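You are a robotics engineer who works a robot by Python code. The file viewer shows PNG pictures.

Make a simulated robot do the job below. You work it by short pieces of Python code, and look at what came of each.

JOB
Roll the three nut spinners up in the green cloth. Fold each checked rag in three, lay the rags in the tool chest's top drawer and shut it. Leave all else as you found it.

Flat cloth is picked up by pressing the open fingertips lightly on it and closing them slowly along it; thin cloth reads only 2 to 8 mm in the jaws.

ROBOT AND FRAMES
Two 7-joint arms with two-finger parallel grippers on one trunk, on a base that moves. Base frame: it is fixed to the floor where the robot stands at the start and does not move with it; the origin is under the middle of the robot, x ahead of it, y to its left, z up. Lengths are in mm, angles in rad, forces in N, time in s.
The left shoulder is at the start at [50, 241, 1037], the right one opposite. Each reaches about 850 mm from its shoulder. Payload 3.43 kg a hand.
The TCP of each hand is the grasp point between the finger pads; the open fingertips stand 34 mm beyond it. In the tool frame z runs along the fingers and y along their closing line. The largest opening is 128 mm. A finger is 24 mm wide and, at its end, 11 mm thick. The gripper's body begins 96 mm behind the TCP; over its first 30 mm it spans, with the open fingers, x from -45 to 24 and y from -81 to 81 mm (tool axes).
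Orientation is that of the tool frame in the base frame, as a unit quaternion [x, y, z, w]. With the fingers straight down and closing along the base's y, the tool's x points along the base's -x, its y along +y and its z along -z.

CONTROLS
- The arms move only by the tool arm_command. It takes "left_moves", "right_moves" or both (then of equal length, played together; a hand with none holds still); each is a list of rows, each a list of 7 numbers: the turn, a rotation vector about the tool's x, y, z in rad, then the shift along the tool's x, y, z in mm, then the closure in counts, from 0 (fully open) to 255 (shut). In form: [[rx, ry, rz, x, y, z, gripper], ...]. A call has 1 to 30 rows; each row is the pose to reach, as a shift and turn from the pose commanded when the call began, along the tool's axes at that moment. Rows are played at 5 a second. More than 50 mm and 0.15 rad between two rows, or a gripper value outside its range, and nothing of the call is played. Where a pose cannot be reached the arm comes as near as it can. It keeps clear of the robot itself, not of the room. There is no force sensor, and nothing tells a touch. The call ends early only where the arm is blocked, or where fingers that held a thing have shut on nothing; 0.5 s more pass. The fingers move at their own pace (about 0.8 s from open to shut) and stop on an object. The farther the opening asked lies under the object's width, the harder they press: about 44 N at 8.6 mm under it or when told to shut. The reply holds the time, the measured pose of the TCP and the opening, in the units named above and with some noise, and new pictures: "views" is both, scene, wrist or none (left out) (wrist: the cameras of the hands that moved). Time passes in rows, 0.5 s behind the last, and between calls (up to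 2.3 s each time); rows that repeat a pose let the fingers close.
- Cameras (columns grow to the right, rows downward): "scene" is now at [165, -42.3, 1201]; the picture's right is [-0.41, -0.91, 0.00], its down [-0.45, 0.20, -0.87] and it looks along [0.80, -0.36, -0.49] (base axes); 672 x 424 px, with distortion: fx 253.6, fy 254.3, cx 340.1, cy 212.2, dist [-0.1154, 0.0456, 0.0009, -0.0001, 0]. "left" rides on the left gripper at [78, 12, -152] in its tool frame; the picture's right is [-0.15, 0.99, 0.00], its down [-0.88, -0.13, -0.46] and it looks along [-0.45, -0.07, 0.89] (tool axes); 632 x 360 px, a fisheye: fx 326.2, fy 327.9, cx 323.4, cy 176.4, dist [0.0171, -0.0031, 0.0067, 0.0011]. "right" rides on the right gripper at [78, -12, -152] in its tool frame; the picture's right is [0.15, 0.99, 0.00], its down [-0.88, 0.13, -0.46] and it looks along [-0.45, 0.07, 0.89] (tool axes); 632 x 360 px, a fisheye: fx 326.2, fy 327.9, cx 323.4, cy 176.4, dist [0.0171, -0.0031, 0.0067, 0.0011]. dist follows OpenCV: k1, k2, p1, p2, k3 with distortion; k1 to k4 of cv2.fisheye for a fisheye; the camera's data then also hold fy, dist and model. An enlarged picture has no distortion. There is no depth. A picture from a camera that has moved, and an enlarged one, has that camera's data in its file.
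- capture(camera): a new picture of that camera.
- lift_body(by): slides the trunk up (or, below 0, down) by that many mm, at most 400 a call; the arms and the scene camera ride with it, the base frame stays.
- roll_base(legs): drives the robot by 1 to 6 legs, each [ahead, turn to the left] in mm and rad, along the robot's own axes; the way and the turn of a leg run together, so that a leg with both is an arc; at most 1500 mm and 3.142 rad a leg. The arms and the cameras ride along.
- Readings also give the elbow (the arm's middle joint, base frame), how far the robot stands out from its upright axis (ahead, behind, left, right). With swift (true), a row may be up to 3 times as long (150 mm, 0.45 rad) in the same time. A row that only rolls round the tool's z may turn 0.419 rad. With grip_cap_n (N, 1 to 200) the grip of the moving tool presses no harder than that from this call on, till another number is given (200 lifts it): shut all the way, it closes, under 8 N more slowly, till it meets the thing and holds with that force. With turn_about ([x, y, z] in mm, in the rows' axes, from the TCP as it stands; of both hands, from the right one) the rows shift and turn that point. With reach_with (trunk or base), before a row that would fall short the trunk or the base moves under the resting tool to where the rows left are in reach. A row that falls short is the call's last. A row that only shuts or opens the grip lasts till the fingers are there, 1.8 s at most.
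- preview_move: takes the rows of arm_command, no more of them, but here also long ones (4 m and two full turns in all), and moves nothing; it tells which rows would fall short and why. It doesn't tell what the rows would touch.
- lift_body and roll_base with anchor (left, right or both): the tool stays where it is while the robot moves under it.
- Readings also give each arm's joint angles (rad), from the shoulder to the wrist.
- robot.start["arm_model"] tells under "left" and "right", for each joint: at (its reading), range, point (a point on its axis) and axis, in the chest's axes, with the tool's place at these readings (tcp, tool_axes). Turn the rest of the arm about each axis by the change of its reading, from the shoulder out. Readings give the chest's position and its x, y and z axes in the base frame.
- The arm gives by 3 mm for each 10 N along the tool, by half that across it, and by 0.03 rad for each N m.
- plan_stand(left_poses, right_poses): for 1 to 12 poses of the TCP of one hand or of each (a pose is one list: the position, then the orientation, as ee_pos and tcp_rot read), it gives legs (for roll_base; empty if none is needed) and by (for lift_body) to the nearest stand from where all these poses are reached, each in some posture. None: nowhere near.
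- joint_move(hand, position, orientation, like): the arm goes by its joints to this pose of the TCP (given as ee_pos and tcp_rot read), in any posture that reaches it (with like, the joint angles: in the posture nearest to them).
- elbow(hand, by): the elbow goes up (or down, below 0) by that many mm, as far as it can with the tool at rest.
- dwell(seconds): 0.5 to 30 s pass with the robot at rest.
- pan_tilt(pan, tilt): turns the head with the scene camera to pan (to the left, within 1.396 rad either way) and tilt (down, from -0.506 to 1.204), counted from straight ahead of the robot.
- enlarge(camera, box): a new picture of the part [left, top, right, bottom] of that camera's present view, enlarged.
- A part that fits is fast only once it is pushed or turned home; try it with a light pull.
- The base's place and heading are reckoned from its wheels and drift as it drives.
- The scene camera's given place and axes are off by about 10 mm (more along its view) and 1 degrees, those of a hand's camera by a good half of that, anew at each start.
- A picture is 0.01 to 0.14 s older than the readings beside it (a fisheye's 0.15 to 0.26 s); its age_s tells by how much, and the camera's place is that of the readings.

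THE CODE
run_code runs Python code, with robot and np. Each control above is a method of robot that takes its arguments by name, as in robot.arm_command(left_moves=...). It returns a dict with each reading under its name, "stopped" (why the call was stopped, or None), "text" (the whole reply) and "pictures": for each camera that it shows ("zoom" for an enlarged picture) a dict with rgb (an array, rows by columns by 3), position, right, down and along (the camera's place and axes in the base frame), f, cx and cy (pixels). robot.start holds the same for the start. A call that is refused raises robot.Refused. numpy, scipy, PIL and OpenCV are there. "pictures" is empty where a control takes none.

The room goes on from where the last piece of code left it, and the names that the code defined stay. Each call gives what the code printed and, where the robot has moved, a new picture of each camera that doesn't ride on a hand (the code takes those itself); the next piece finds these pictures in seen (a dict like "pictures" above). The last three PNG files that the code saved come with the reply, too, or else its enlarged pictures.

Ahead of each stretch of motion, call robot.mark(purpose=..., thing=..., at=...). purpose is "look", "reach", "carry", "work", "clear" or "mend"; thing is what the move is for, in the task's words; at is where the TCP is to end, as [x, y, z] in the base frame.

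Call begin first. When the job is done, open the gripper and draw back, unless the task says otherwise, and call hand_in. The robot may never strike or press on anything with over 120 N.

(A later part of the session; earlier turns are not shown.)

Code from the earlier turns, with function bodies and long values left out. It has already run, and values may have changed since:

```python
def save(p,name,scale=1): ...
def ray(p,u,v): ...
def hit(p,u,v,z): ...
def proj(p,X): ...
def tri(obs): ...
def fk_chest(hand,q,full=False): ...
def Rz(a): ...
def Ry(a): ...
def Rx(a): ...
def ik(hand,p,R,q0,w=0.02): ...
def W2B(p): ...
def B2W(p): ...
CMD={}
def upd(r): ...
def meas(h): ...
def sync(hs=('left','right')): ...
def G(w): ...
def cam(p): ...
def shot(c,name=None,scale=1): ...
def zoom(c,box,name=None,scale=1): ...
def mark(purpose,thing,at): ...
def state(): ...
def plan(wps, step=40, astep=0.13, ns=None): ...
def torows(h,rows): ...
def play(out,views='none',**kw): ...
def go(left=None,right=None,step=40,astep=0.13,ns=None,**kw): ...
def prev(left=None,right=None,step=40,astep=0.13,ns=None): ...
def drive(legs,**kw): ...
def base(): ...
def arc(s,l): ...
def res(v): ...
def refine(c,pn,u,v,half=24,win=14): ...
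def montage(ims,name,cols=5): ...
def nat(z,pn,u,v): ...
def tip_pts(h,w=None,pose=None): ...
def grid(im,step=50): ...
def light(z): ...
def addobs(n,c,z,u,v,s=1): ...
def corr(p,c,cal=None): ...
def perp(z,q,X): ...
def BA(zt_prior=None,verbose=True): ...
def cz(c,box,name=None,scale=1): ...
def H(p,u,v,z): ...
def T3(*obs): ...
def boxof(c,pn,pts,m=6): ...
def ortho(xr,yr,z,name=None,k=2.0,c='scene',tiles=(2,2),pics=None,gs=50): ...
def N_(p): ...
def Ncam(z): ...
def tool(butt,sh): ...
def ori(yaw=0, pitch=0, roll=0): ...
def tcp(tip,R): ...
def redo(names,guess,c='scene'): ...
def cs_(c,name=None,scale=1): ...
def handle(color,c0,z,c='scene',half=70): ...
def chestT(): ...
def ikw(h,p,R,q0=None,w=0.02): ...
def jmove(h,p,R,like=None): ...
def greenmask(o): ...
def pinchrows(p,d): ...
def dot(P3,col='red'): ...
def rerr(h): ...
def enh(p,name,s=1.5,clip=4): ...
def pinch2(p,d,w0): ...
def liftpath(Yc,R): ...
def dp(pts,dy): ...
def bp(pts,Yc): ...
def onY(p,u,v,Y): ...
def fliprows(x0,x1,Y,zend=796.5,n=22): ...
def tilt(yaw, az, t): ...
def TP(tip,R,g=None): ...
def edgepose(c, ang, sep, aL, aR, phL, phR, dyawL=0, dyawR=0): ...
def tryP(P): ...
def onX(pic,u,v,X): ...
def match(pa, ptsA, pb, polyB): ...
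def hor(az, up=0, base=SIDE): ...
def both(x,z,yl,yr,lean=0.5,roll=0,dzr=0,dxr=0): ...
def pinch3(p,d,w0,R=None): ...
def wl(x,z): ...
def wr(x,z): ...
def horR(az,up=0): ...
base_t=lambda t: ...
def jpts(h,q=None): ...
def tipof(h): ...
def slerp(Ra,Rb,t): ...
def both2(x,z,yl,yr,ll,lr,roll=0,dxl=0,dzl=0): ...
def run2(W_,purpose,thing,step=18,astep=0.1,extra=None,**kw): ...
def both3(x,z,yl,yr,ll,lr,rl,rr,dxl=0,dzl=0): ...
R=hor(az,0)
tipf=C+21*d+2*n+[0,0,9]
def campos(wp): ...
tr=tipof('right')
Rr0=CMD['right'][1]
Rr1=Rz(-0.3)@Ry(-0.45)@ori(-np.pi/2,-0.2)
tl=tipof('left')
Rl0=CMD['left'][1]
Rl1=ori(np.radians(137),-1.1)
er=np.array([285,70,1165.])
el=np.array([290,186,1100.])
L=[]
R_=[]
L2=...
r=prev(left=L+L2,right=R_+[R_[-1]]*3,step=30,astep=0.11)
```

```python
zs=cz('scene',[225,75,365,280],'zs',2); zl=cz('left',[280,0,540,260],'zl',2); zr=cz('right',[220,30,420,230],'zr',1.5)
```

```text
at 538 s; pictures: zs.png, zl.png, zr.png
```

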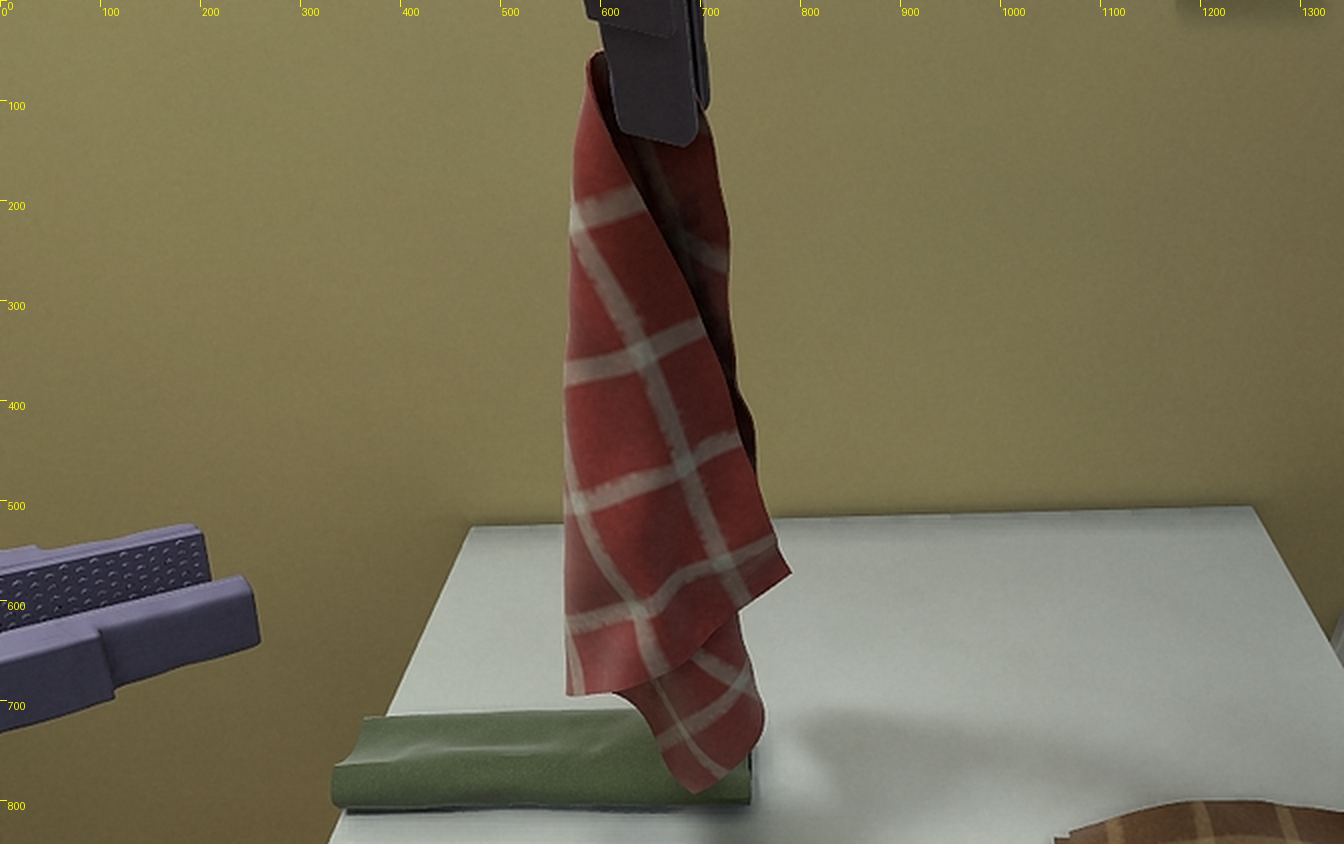

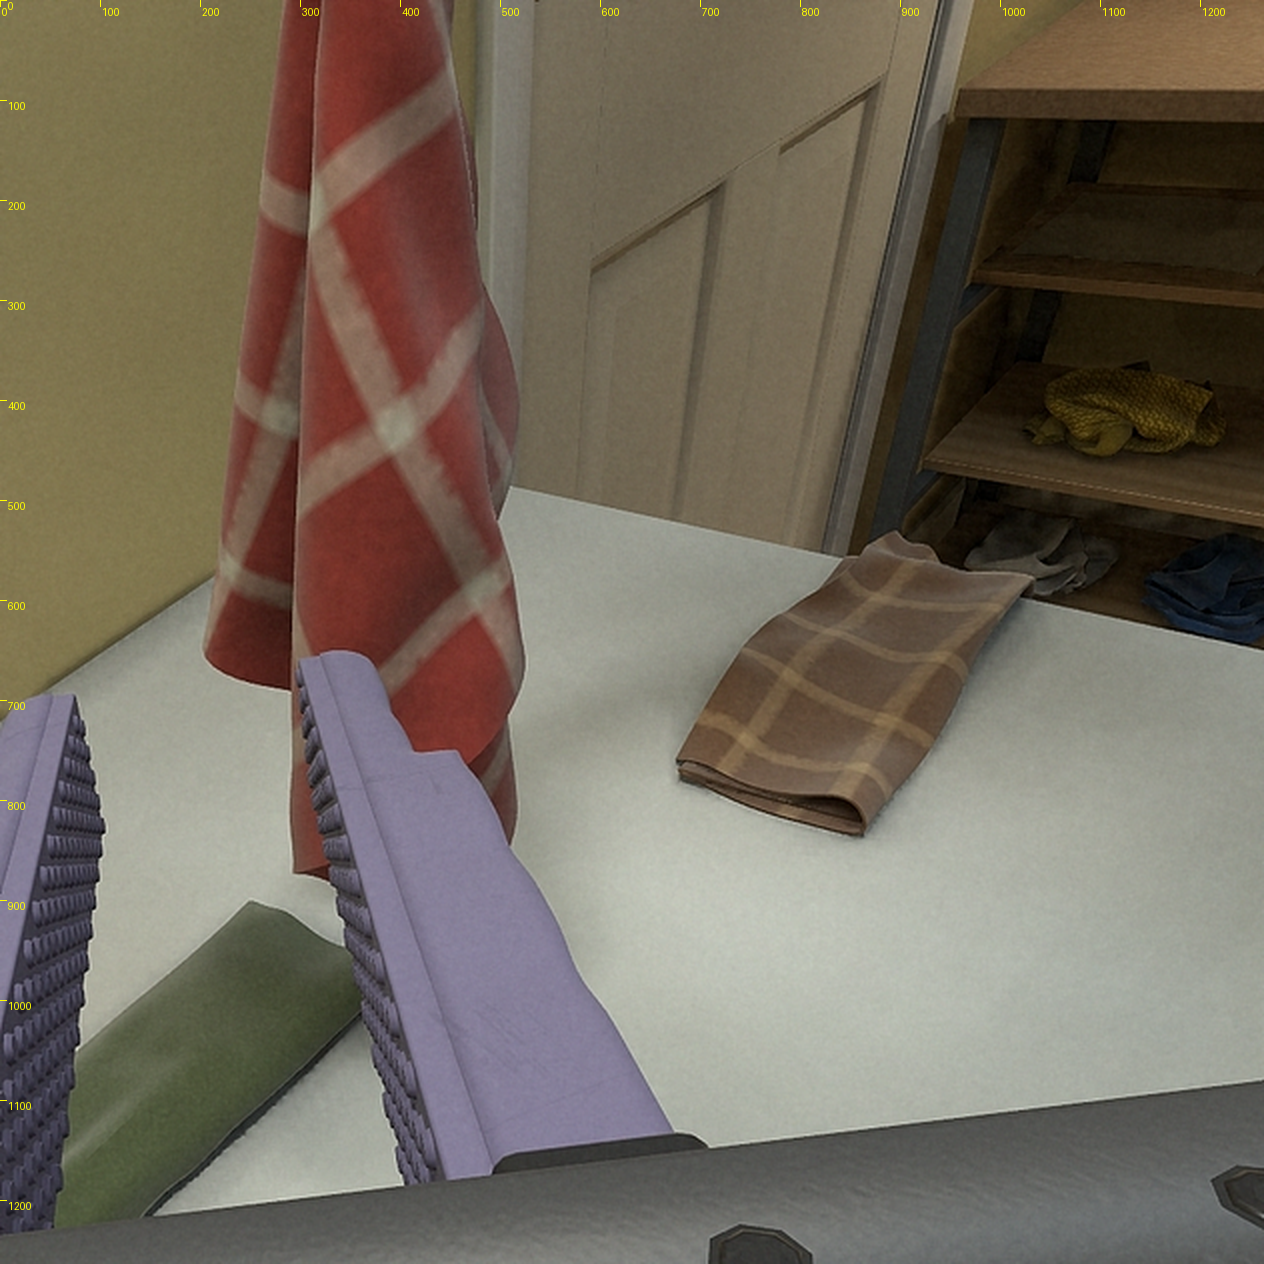

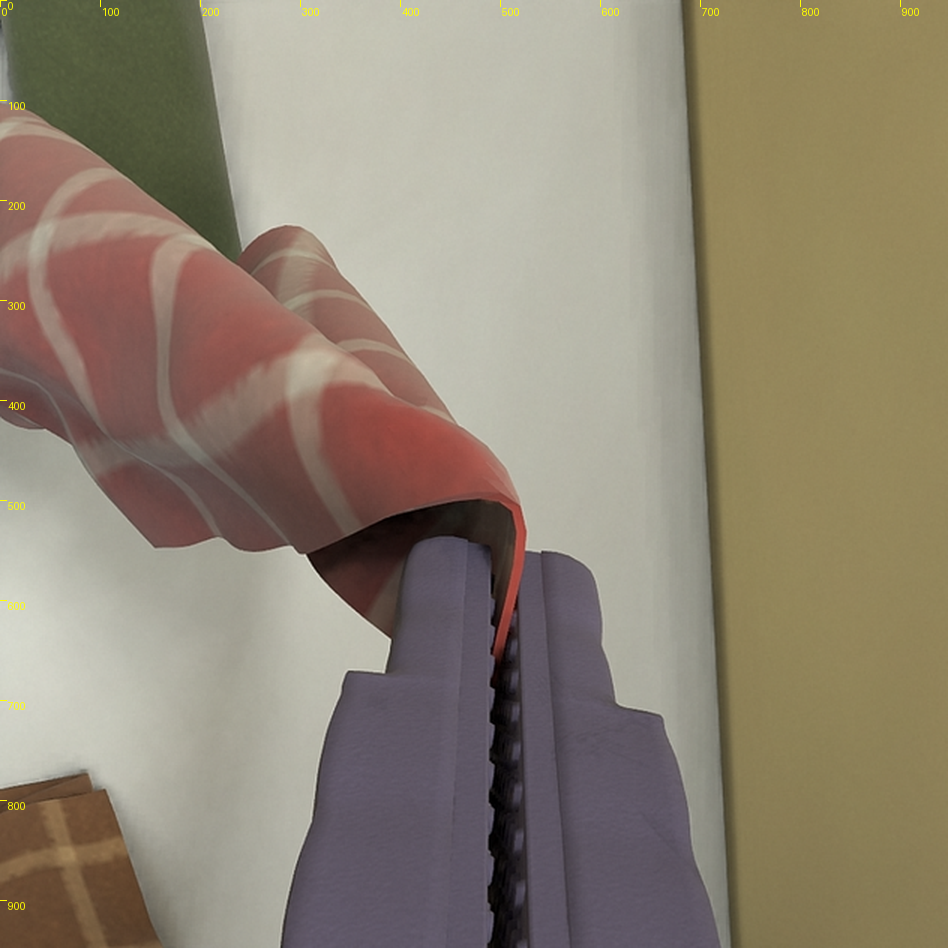

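```python
print('C1',T3((zs,792,573),(zr,155,547)))
print('crosses',T3((zs,683,465),(zr,172,432)),T3((zs,645,352),(zr,172,432)),T3((zs,645,608),(zl,480,590)),T3((zs,578,503),(zl,398,425)),T3((zs,722,563),(zr,115,450)),T3((zs,683,465),(zr,115,450)))
print('hem',T3((zs,702,322),(zr,300,552)),T3((zs,740,440),(zr,218,535)),T3((zs,640,192),(zr,355,528)))
tr=tipof('right'); Rr0=CMD['right'][1]
for dy,tipn,pit in [(-0.8,(270,30,1160),0),(-1.2,(260,20,1160),0),(-1.5,(250,0,1160),0),(-1.0,(260,20,1160),0.3)]:
    Rn=Rz(dy)@Rr0@Ry(-pit)
    print(dy,pit,Rn[:,0].round(2),Rn[:,2].round(2)); 
    prev(right=[TP(tr+(np.array(tipn)-tr)*t,slerp(Rr0,Rn,t)) for t in (0.5,1)])
```

```text
C1 (array([279.34,  41.53, 976.14]), [1.2, 1.2])
crosses (array([ 276.21,   81.65, 1036.15]), [0.7, 0.7]) (array([ 264.87,   89.85, 1090.55]), [3.1, 3.1]) (array([251.32, 100.62, 981.51]), [1.1, 1.1]) (array([ 259.77,  120.82, 1030.28]), [0.3, 0.3]) (array([272.62,  70.61, 988.23]), [1.0, 1.0]) (array([ 262.79,   80.64, 1044.21]), [2.1, 2.1])
hem (array([ 281.08,   67.79, 1095.16]), [0.1, 0.1]) (array([ 279.73,   59.16, 1044.58]), [1.5, 1.5]) (array([ 275.45,   83.3 , 1143.97]), [0.9, 0.9])
-0.8 0 [0.83 0.52 0.18] [ 0.37 -0.29 -0.88]
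8 rows: every row is in reach
-1.2 0 [0.97 0.16 0.18] [ 0.23 -0.41 -0.88]
10 rows: right hand would fall short: row 7, 8, 9, 10 (row 7: the arm would meet the robot's body; short by 2.0 mm and 0.052 rad; the last pose is in reach with the trunk moved by 100.0 mm; with reach_with the robot looks for a place from which the rows are in reach)
-1.5 0 [ 0.97 -0.14  0.18] [ 0.1  -0.46 -0.88]
12 rows: right hand would fall short: row 8, 9, 10, 11, 12 (row 8: the arm would meet the robot's body; short by 7.0 mm and 0.175 rad; no clear posture reaches the last pose from here; it does with the base 100.0 mm ahead and 0.0 to the left; it does with the tool turned by [-0.209, -0.122, 0.122] rad about the base axes; with reach_with the robot looks for a place from which the rows are in reach)
-1.0 0.3 [ 0.97  0.22 -0.09] [ 0.02 -0.44 -0.9 ]
10 rows: right hand would fall short: row 5, 6, 7, 8, 9, 10 (row 5: the arm would meet the robot's body; short by 3.0 mm and 0.105 rad; no clear posture reaches the last pose from here; it does with the tool turned by [-0.279, -0.419, 0.122] rad about the base axes; with reach_with the robot looks for a place from which the rows are in reach)
at 538 s; pictures: scene
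```

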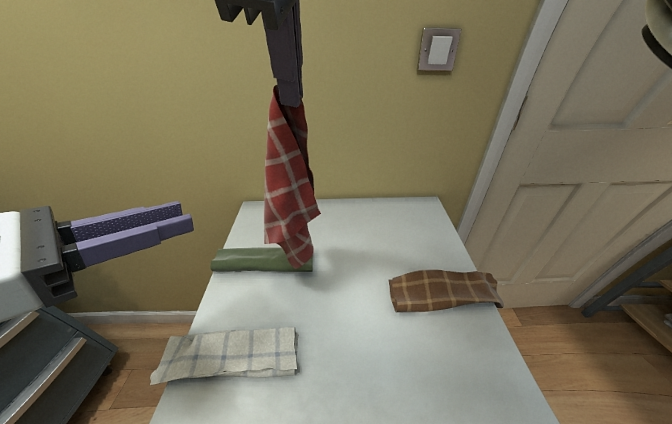

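```python
def frame(x,z):
    z=np.array(z,float); z/=np.linalg.norm(z); x=np.array(x,float); x-=z*(x@z); x/=np.linalg.norm(x); return np.c_[x,np.cross(z,x),z]
Rn=frame((0.87,0.4,-0.29),(0.03,-0.58,-0.81)); er=np.array([240,-165,1170.])
R_=[TP(tr+(er-tr)*t,slerp(Rr0,Rn,t**1.3)) for t in (0.33,0.66,1)]
tl=tipof('left'); Rl0=CMD['left'][1]; el=np.array([178,-15,995.]); Rl1=hor(np.radians(-52),0)
L=[TP(tl+(el-tl)*t**1.3,slerp(Rl0,Rl1,t),G(32)) for t in (0.33,0.66,1)]
r=prev(left=L,right=R_,step=30,astep=0.1)
if 'every row' in r['text']:
    mark('work','red checked rag, turn its next corner to the left hand',R_[-1][0])
    go(left=L,right=R_,step=26,astep=0.09); state(); print(jpts('left').round())
```

```text
12 rows: left hand would fall short: row 5, 6, 7, 8, 9, 10, 11, 12 (row 5: joint 4 at its end (1 is at the shoulder); short by 20.0 mm and 0.017 rad; the last pose is in reach with the trunk moved by 50.0 mm; with reach_with the robot looks for a place from which the rows are in reach)
at 538 s; pictures: scene
```

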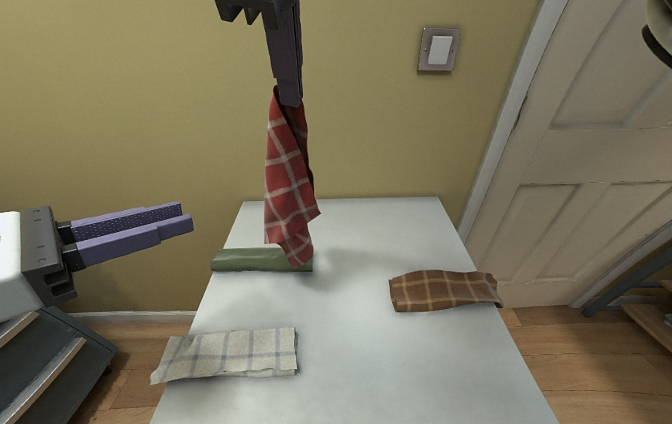

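```python
er=np.array([275,-165,1170.])
R_=[TP(tr+(er-tr)*t,slerp(Rr0,Rn,t**1.3)) for t in (0.33,0.66,1)]
el=np.array([205,-30,995.]); Rl1=hor(np.radians(-55),0)
L=[TP(tl+(el-tl)*t**1.3+np.array([25,0,0])*np.sin(np.pi*t),slerp(Rl0,Rl1,t**0.6),G(32)) for t in (0.33,0.66,1)]
r=prev(left=L,right=R_,step=30,astep=0.1)
if 'every row' in r['text']:
    mark('work','red checked rag, turn its next corner to the left hand',R_[-1][0])
    go(left=L,right=R_,step=26,astep=0.09); state(); print(jpts('left').round())
```

```text
12 rows: every row is in reach
NOTE ["left joints allow a turn about the tool's z of: [2.269, -2.793]", "right joints allow a turn about the tool's z of: [2.967, -2.967]"]
left [184.44  -1.73 996.6 ] cmd-d [-1.06  0.41  1.6 ] rot err 0.002 w 33.1 q [0.419, 0.75, -0.826, 2.412, 0.29, -0.459, -2.59] elb [-64. 451. 896.]
right [ 273.87 -145.41 1198.4 ] cmd-d [-0.1  -0.2   0.77] rot err 0.005 w 1.9 q [2.468, -0.115, -2.358, 0.866, -0.948, 2.005, -0.031] elb [  27. -183. 1337.]
robot [-227.31    7.09] hd -0.004 chest [-224.43    9.4  1106.4 ] t 543.4 stopped None
[[-174.  186. 1106.]
 [-174.  250. 1106.]
 [-146.  314. 1044.]
 [ -64.  451.  895.]
 [ -17.  368.  920.]
 [  49.  191.  997.]
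 [  81.  146.  997.]
 [ 184.   -2.  997.]]
at 544 s; pictures: scene
```

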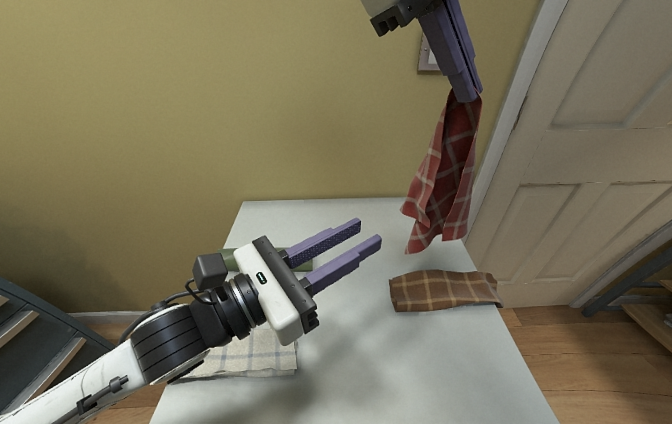

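```python
zl=cz('left',[220,0,440,200],'zl',2); zs=cz('scene',[380,130,500,260],'zs',2)
```

```text
at 547 s; pictures: zl.png, zs.png
```

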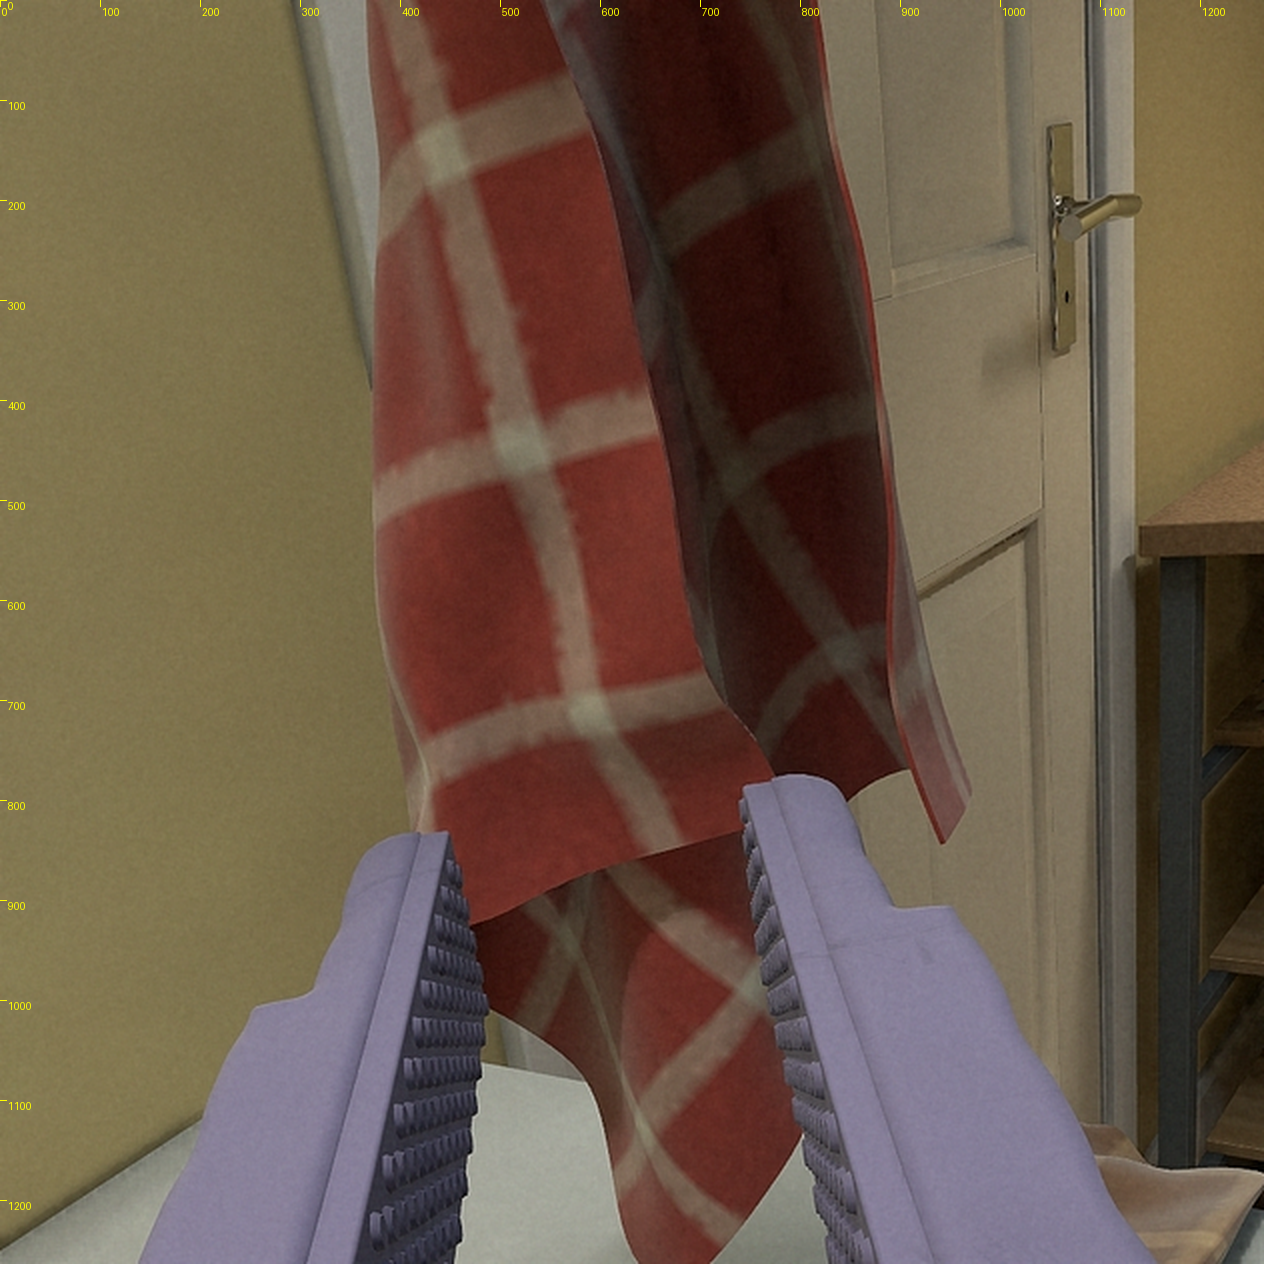

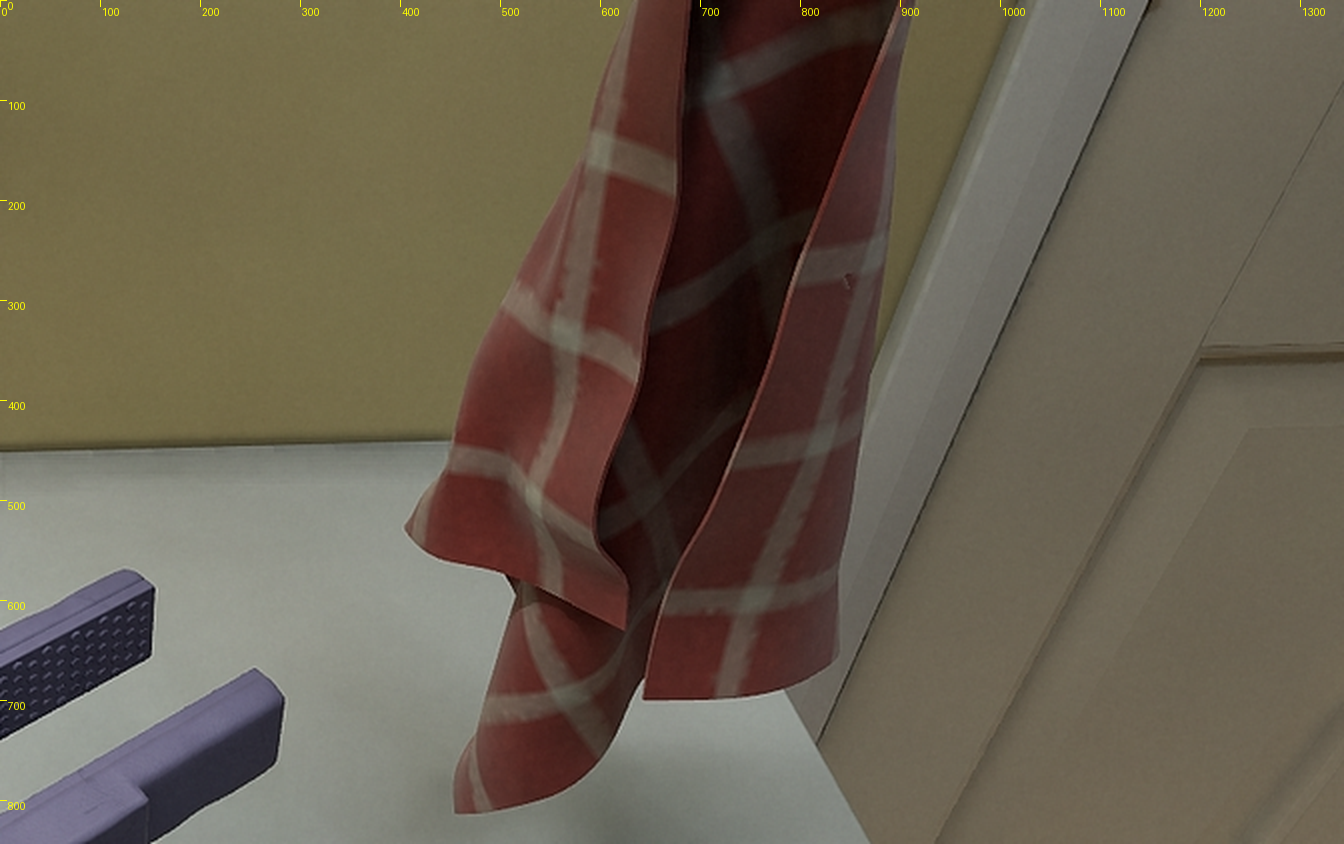

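```python
print('cross',T3((zl,590,715),(zs,535,495)),T3((zl,522,447),(zs,568,338)))
print('hem stripe',T3((zl,715,690),(zs,597,538)),T3((zl,653,408),(zs,638,368)))
print('bottom stripe',T3((zl,665,850),(zs,555,593)))
print('C1 guess',T3((zl,790,815),(zs,627,630)))
print('far',T3((zl,430,765),(zs,447,460)))
print('C3',T3((zl,943,843),(zs,645,698)),T3((zl,893,690),(zs,665,600)))
print(tipof('right'))
```

```text
cross (array([ 282.93, -133.56,  984.64]), [0.1, 0.1]) (array([ 288.16, -133.7 , 1033.85]), [0.8, 0.8])
hem stripe (array([ 260.23, -143.44,  987.1 ]), [0.0, 0.0]) (array([ 266.59, -144.48, 1037.49]), [0.1, 0.1])
bottom stripe (array([ 277.14, -144.09,  952.94]), [0.3, 0.3])
C1 guess (array([ 254.91, -156.91,  957.6 ]), [0.2, 0.2])
far (array([ 309.53, -115.66,  978.87]), [1.0, 1.0])
C3 (array([ 221.81, -150.74,  959.22]), [3.7, 3.7]) (array([ 229.97, -151.91,  987.24]), [3.0, 3.0])
[ 275. -165. 1170.]
at 547 s; pictures: none, as the robot has not moved
```

```python
mark('reach','red checked rag, second corner',CMD['left'][0]+[0,0,60])
r=robot.lift_body(by=60); upd(r); sync()
az=np.radians(-60); d=np.array([np.cos(az),np.sin(az),0]); n=np.array([-np.sin(az),np.cos(az),0]); R=hor(az,0)
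C=np.array([223,-151,1019.])
wps=[TP(C-45*d+[0,0,12],R,G(28))]
r=prev(left=wps+[TP(C+21*d+[0,0,10],R)],step=25)
if 'every row' in r['text']:
    mark('reach','red checked rag, second corner',tcp(C+21*d+[0,0,10],R))
    go(left=wps,step=25); state(); print(jpts('left').round())
```

```text
7 rows: every row is in reach
NOTE ["left joints allow a turn about the tool's z of: [2.443, -2.269]"]
left [ 184.03  -82.41 1031.7 ] cmd-d [0.53 0.17 0.7 ] rot err 0.005 w 28.9 q [0.524, 0.525, -1.026, 2.234, 0.176, -0.452, -2.588] elb [-26. 390. 932.]
right [ 273.94 -145.1  1258.7 ] cmd-d [-0.19 -0.12  0.3 ] rot err 0.000 w 1.9 q [2.47, -0.115, -2.36, 0.869, -0.944, 2.002, -0.03] elb [  27. -183. 1398.]
robot [-227.31    7.09] hd -0.004 chest [-224.42    9.3  1167.2 ] t 551.1 stopped None
[[-174.  186. 1167.]
 [-174.  250. 1167.]
 [-133.  297. 1097.]
 [ -26.  390.  933.]
 [  13.  304.  955.]
 [  65.  121. 1031.]
 [  93.   74. 1032.]
 [ 184.  -82. 1032.]]
at 551 s; pictures: scene
```

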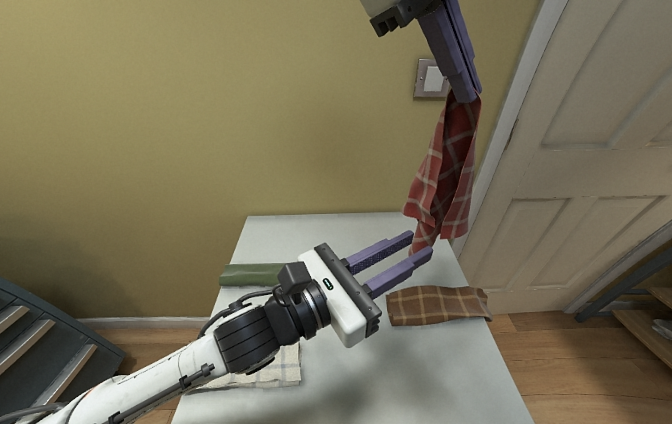

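```python
zl=cz('left',[250,40,410,200],'zl',2); zs=cz('scene',[395,175,485,260],'zs',2)
```

```text
at 551 s; pictures: zl.png, zs.png
```

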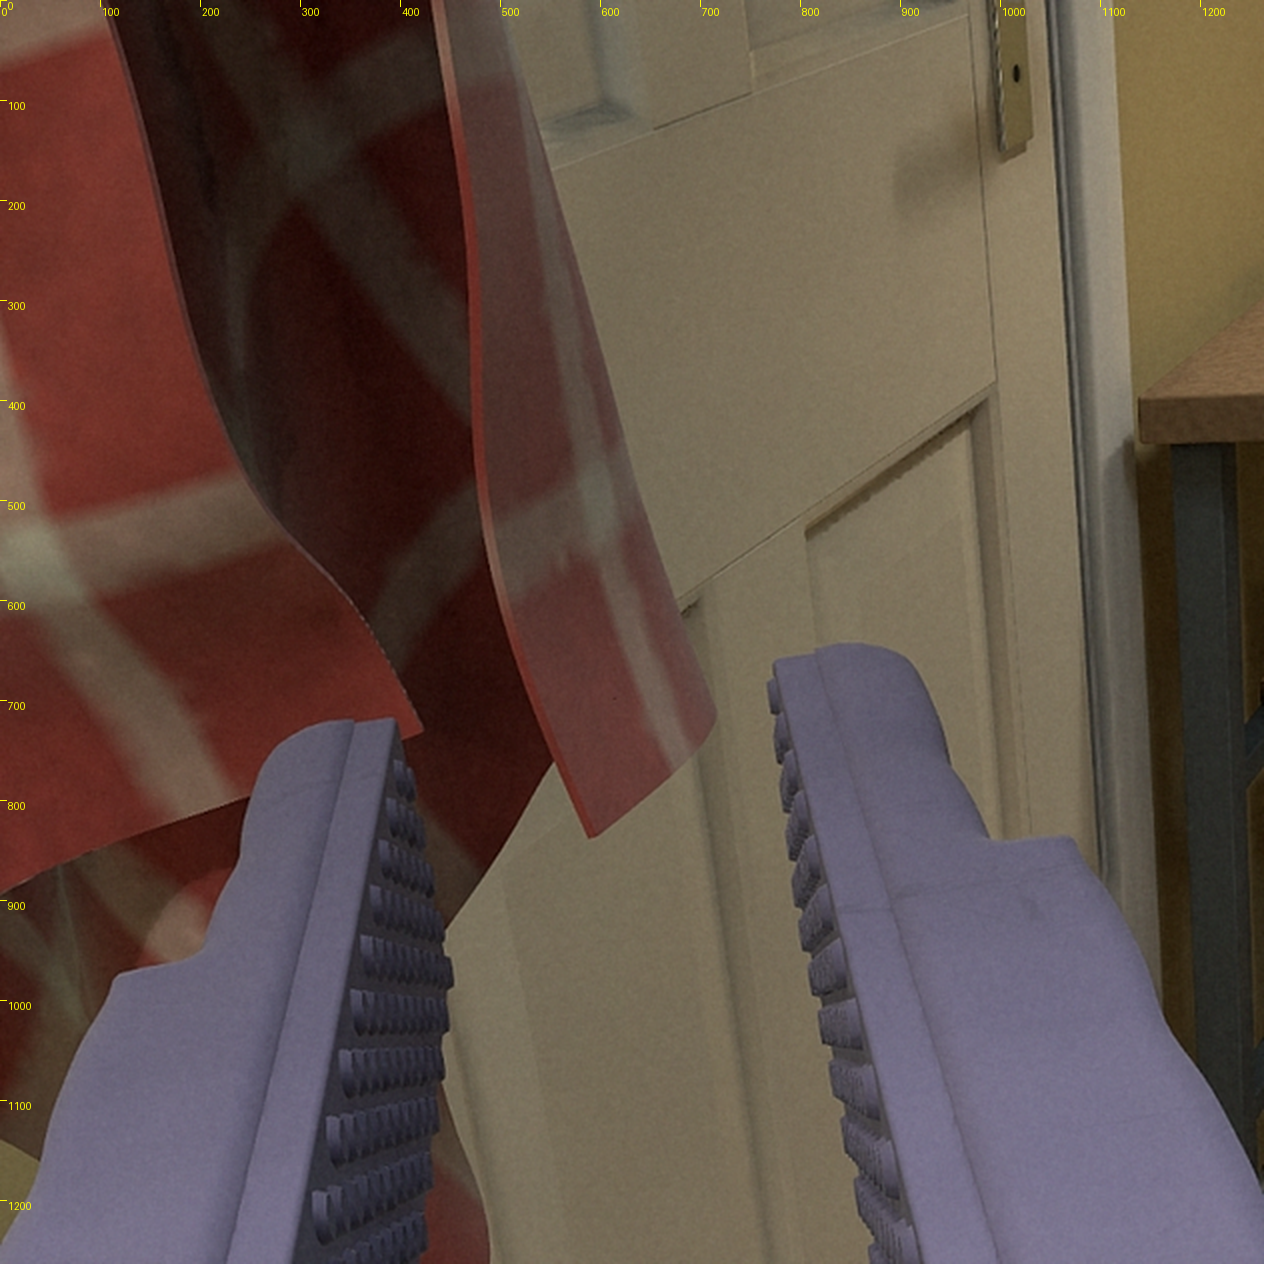

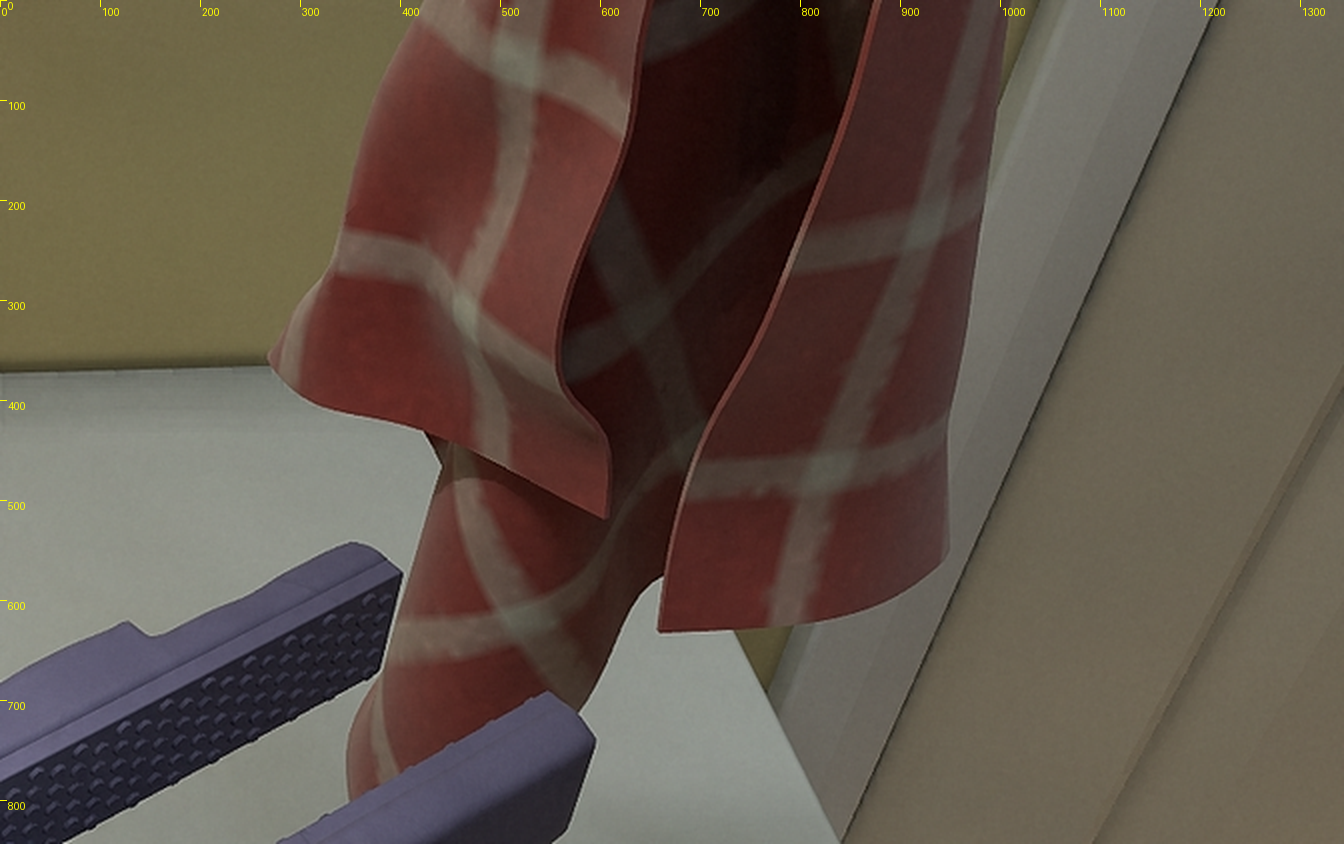

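```python
C,e=T3((zl,592,838),(zs,660,632)); print(C,e,T3((zl,682,760),(zs,787,625)),T3((zl,495,560),(zs,688,478)),'C1',T3((zl,423,730),(zs,607,518)))
tipf=C+21*d+[0,0,9]-1*n
wps=[TP(tipf-28*d,R,G(24)),TP(tipf,R,G(22))]
if e[0]<3.5:
    mark('reach','red checked rag, second corner',tcp(tipf,R))
    go(left=wps+[(None,None,255)],step=18); state(); print(jpts('left').round())
    zl=cz('left',[250,40,410,200],'zl',1.5); zs=cz('scene',[395,175,485,260],'zs',1.5)
```

```text
[ 236.33 -161.24 1007.46] [0.1, 0.1] (array([ 237.49, -184.52, 1007.17]), [0.1, 0.1]) (array([ 242.04, -160.25, 1038.83]), [0.2, 0.2]) C1 (array([ 249.72, -152.61, 1022.74]), [0.2, 0.2])
NOTE ["left joints allow a turn about the tool's z of: [2.618, -1.92]"]
left [ 229.14 -150.29 1017.8 ] cmd-d [0.18 0.19 1.34] rot err 0.005 w 1.9 q [0.653, 0.307, -1.112, 1.946, 0.112, -0.407, -2.534] elb [ 16. 326. 933.]
right [ 273.84 -145.11 1258.8 ] cmd-d [-0.29 -0.13  0.4 ] rot err 0.000 w 1.9 q [2.47, -0.117, -2.36, 0.864, -0.944, 2.005, -0.033] elb [  27. -182. 1397.]
robot [-227.31    7.09] hd -0.004 chest [-224.42    9.3  1166.1 ] t 553.2 stopped None
[[-174.  186. 1166.]
 [-174.  250. 1166.]
 [-120.  278. 1096.]
 [  16.  326.  932.]
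 [  56.  239.  950.]
 [ 111.   54. 1017.]
 [ 138.    6. 1017.]
 [ 229. -150. 1018.]]
at 554 s; pictures: scene, zl.png, zs.png
```

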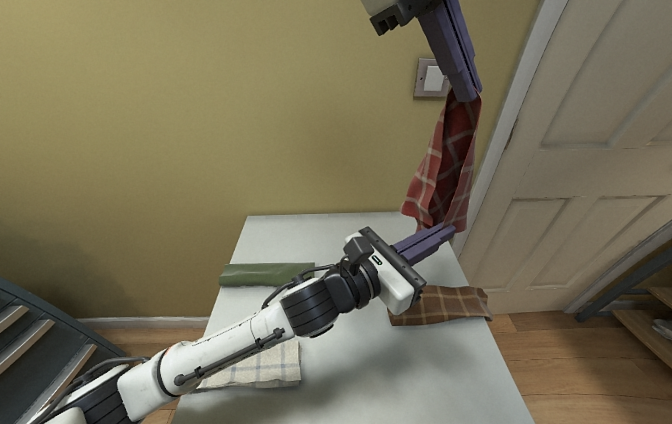

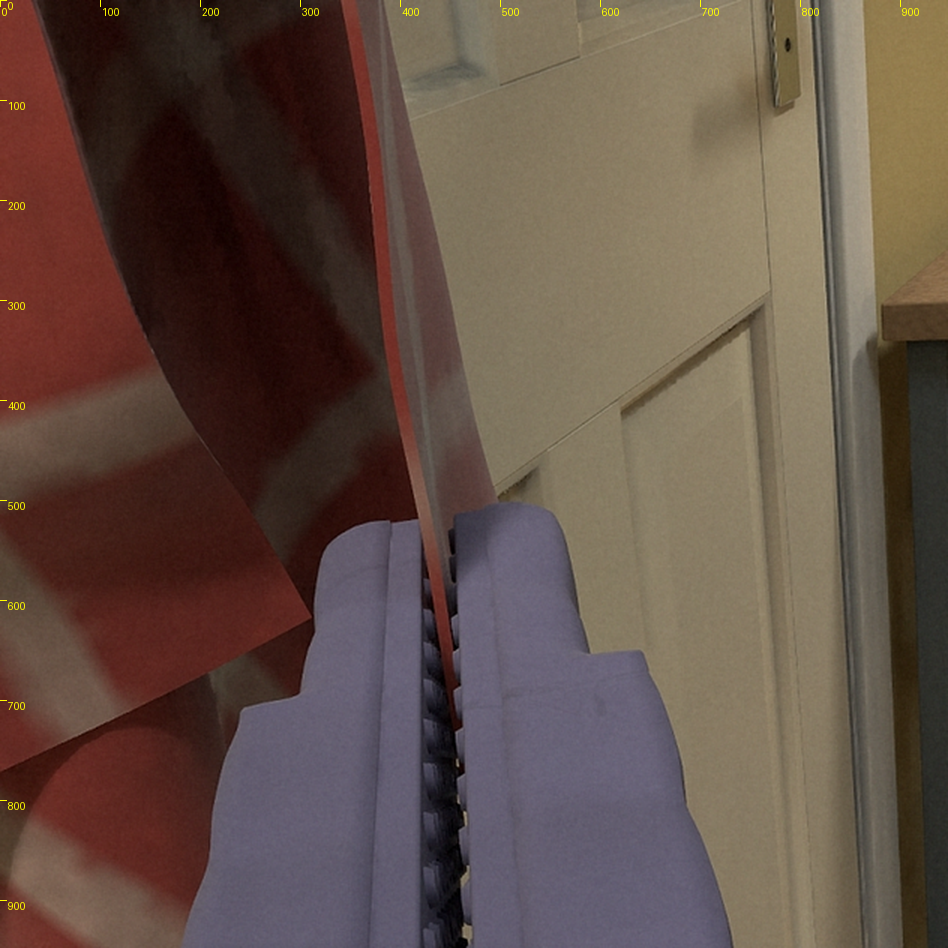

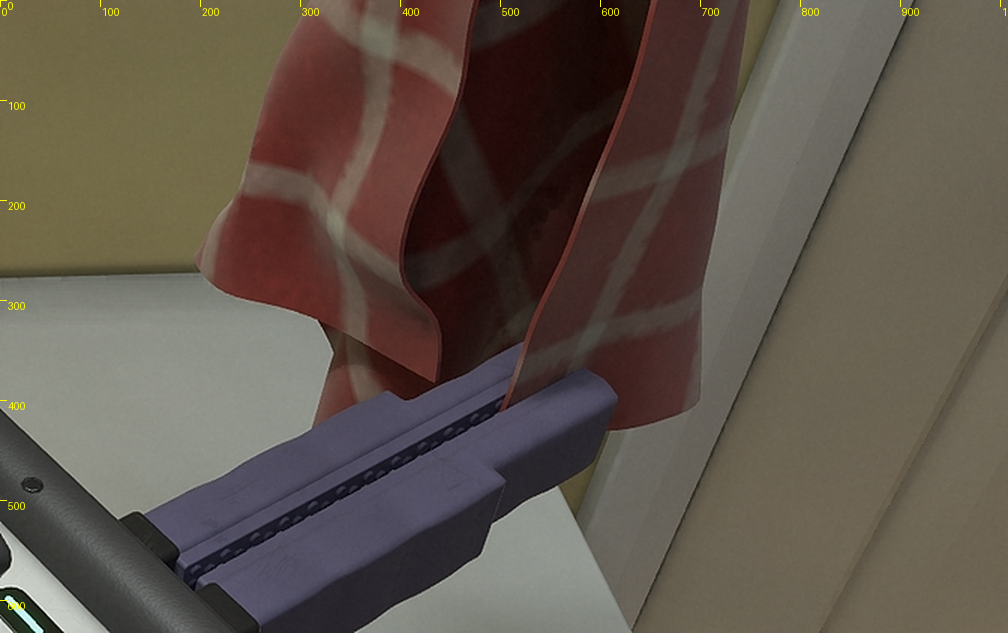

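```python
Rl0,Rr0=CMD['left'][1],CMD['right'][1]
Rl1=ori(np.pi/2,-0.28); Rr1=ori(np.pi/2,1.1)
rs=[np.array(p,float) for p in [(273,-112,1212),(280,-35,1160),(285,62,1098)]]
ls=[np.array(p,float) for p in [(255,-12,1036),(275,146,1066),(285,272,1088)]]
L=[TP(p,slerp(Rl0,Rl1,t)) for p,t in zip(ls,(0.33,0.68,1))]
R_=[TP(p,slerp(Rr0,Rr1,t)) for p,t in zip(rs,(0.38,0.72,1))]
for a,b,w,v in zip(ls,rs,R_,L): print(np.linalg.norm(a-b).round(),w[1][:,0].round(2),w[1][:,2].round(2),campos(w).round(),campos(v).round())
r=prev(left=L,right=R_,step=30,astep=0.11)
```

```text
203.0 [ 0.88 -0.22 -0.42] [-0.44 -0.03 -0.9 ] [ 438. -126. 1348.] [ 194.  115. 1197.]
204.0 [ 0.45 -0.55 -0.7 ] [-0.38  0.59 -0.71] [ 395. -199. 1234.] [ 251.  197. 1272.]
210.0 [-0.   -0.45 -0.89] [ 0.    0.89 -0.45] [ 285. -152. 1106.] [ 285.  239. 1299.]
24 rows: right hand would fall short: row 2, 3, 4, 5, 6, 7, 8, 9, 10, 11, 12, 13, 14, 15, 16, 17, 18, 19, 20, 21, 22, 23, 24 (row 2: joint 3, 6 at its end (1 is at the shoulder); short by 5.0 mm and 0.105 rad; another posture of the arm reaches the last pose; with reach_with the robot looks for a place from which the rows are in reach)
at 554 s; pictures: scene
```

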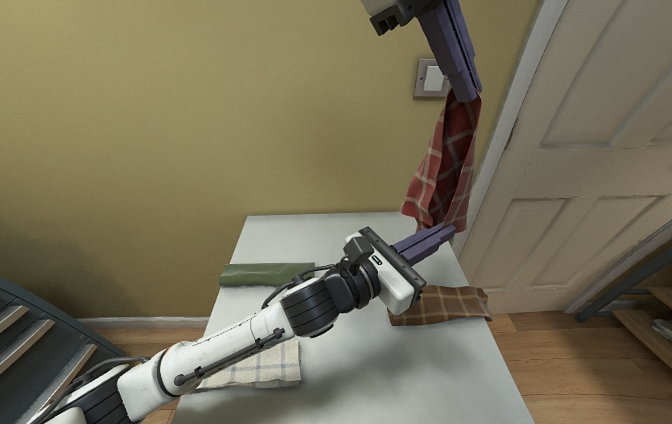

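```python
Rs=[frame((0.95,-0.3,0.0),(0.22,0.02,-0.97)),frame((0.35,-0.75,-0.5),(0.18,0.55,-0.81)),Rr1]
R_=[TP(p,Rk) for p,Rk in zip(rs,Rs)]
for a,b,w,v in zip(ls,rs,R_,L): print(np.linalg.norm(a-b).round(),w[1][:,0].round(2),w[1][:,2].round(2),campos(w).round(),campos(v).round())
r=prev(left=L,right=R_,step=30,astep=0.11)
```

```text
203.0 [ 0.93 -0.31  0.2 ] [ 0.22  0.02 -0.98] [ 314. -144. 1420.] [ 194.  115. 1197.]
204.0 [ 0.35 -0.81 -0.47] [ 0.18  0.55 -0.81] [ 277. -215. 1275.] [ 251.  197. 1272.]
210.0 [-0.   -0.45 -0.89] [ 0.    0.89 -0.45] [ 285. -152. 1106.] [ 285.  239. 1299.]
29 rows: every row is in reach
at 554 s; pictures: scene
```

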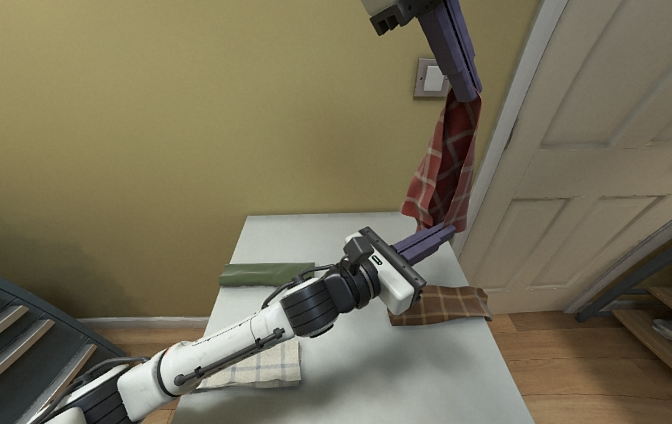

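```python
mark('work','red checked rag, spread between both hands',R_[-1][0])
go(left=L,right=R_,step=34,astep=0.125); state(); print(jpts('right').round())
```

```text
NOTE ["left joints allow a turn about the tool's z of: [1.92, -4.189]", "right joints allow a turn about the tool's z of: [1.571, -5.411]"]
left [ 284.98  281.96 1121.2 ] cmd-d [-0.02  0.57  0.52] rot err 0.007 w 1.9 q [2.302, 0.78, -2.162, 1.337, -0.822, 1.539, -1.136] elb [   7.  456. 1313.]
right [ 285.81   30.79 1112.6 ] cmd-d [ 0.81 -0.91 -0.82] rot err 0.004 w 1.9 q [1.991, 0.581, -2.021, 1.539, -0.138, 0.74, 1.822] elb [  74. -388. 1268.]
robot [-227.31    7.09] hd -0.004 chest [-224.42    9.3  1166.1 ] t 560.4 stopped None
[[-175. -168. 1166.]
 [-175. -232. 1166.]
 [-104. -283. 1198.]
 [  74. -388. 1268.]
 [ 151. -329. 1257.]
 [ 285. -180. 1219.]
 [ 285. -131. 1194.]
 [ 285.   31. 1112.]]
at 561 s; pictures: scene
```

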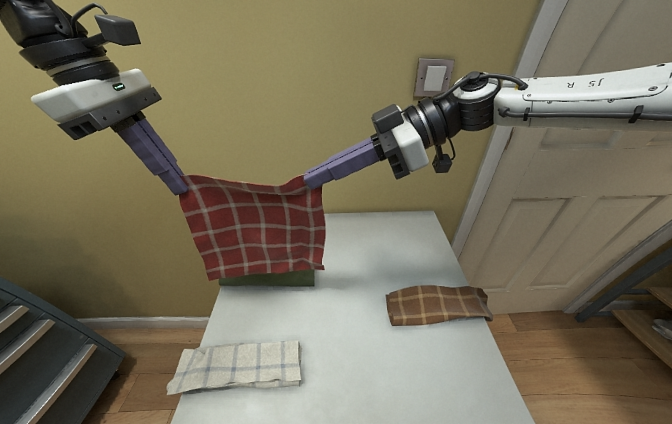

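```python
zs=cz('scene',[160,165,350,325],'zs',2); c=cs_('left','c',1.5); b=cs_('right','b',1.5)
```

```text
at 561 s; pictures: zs.png, c.png, b.png
```

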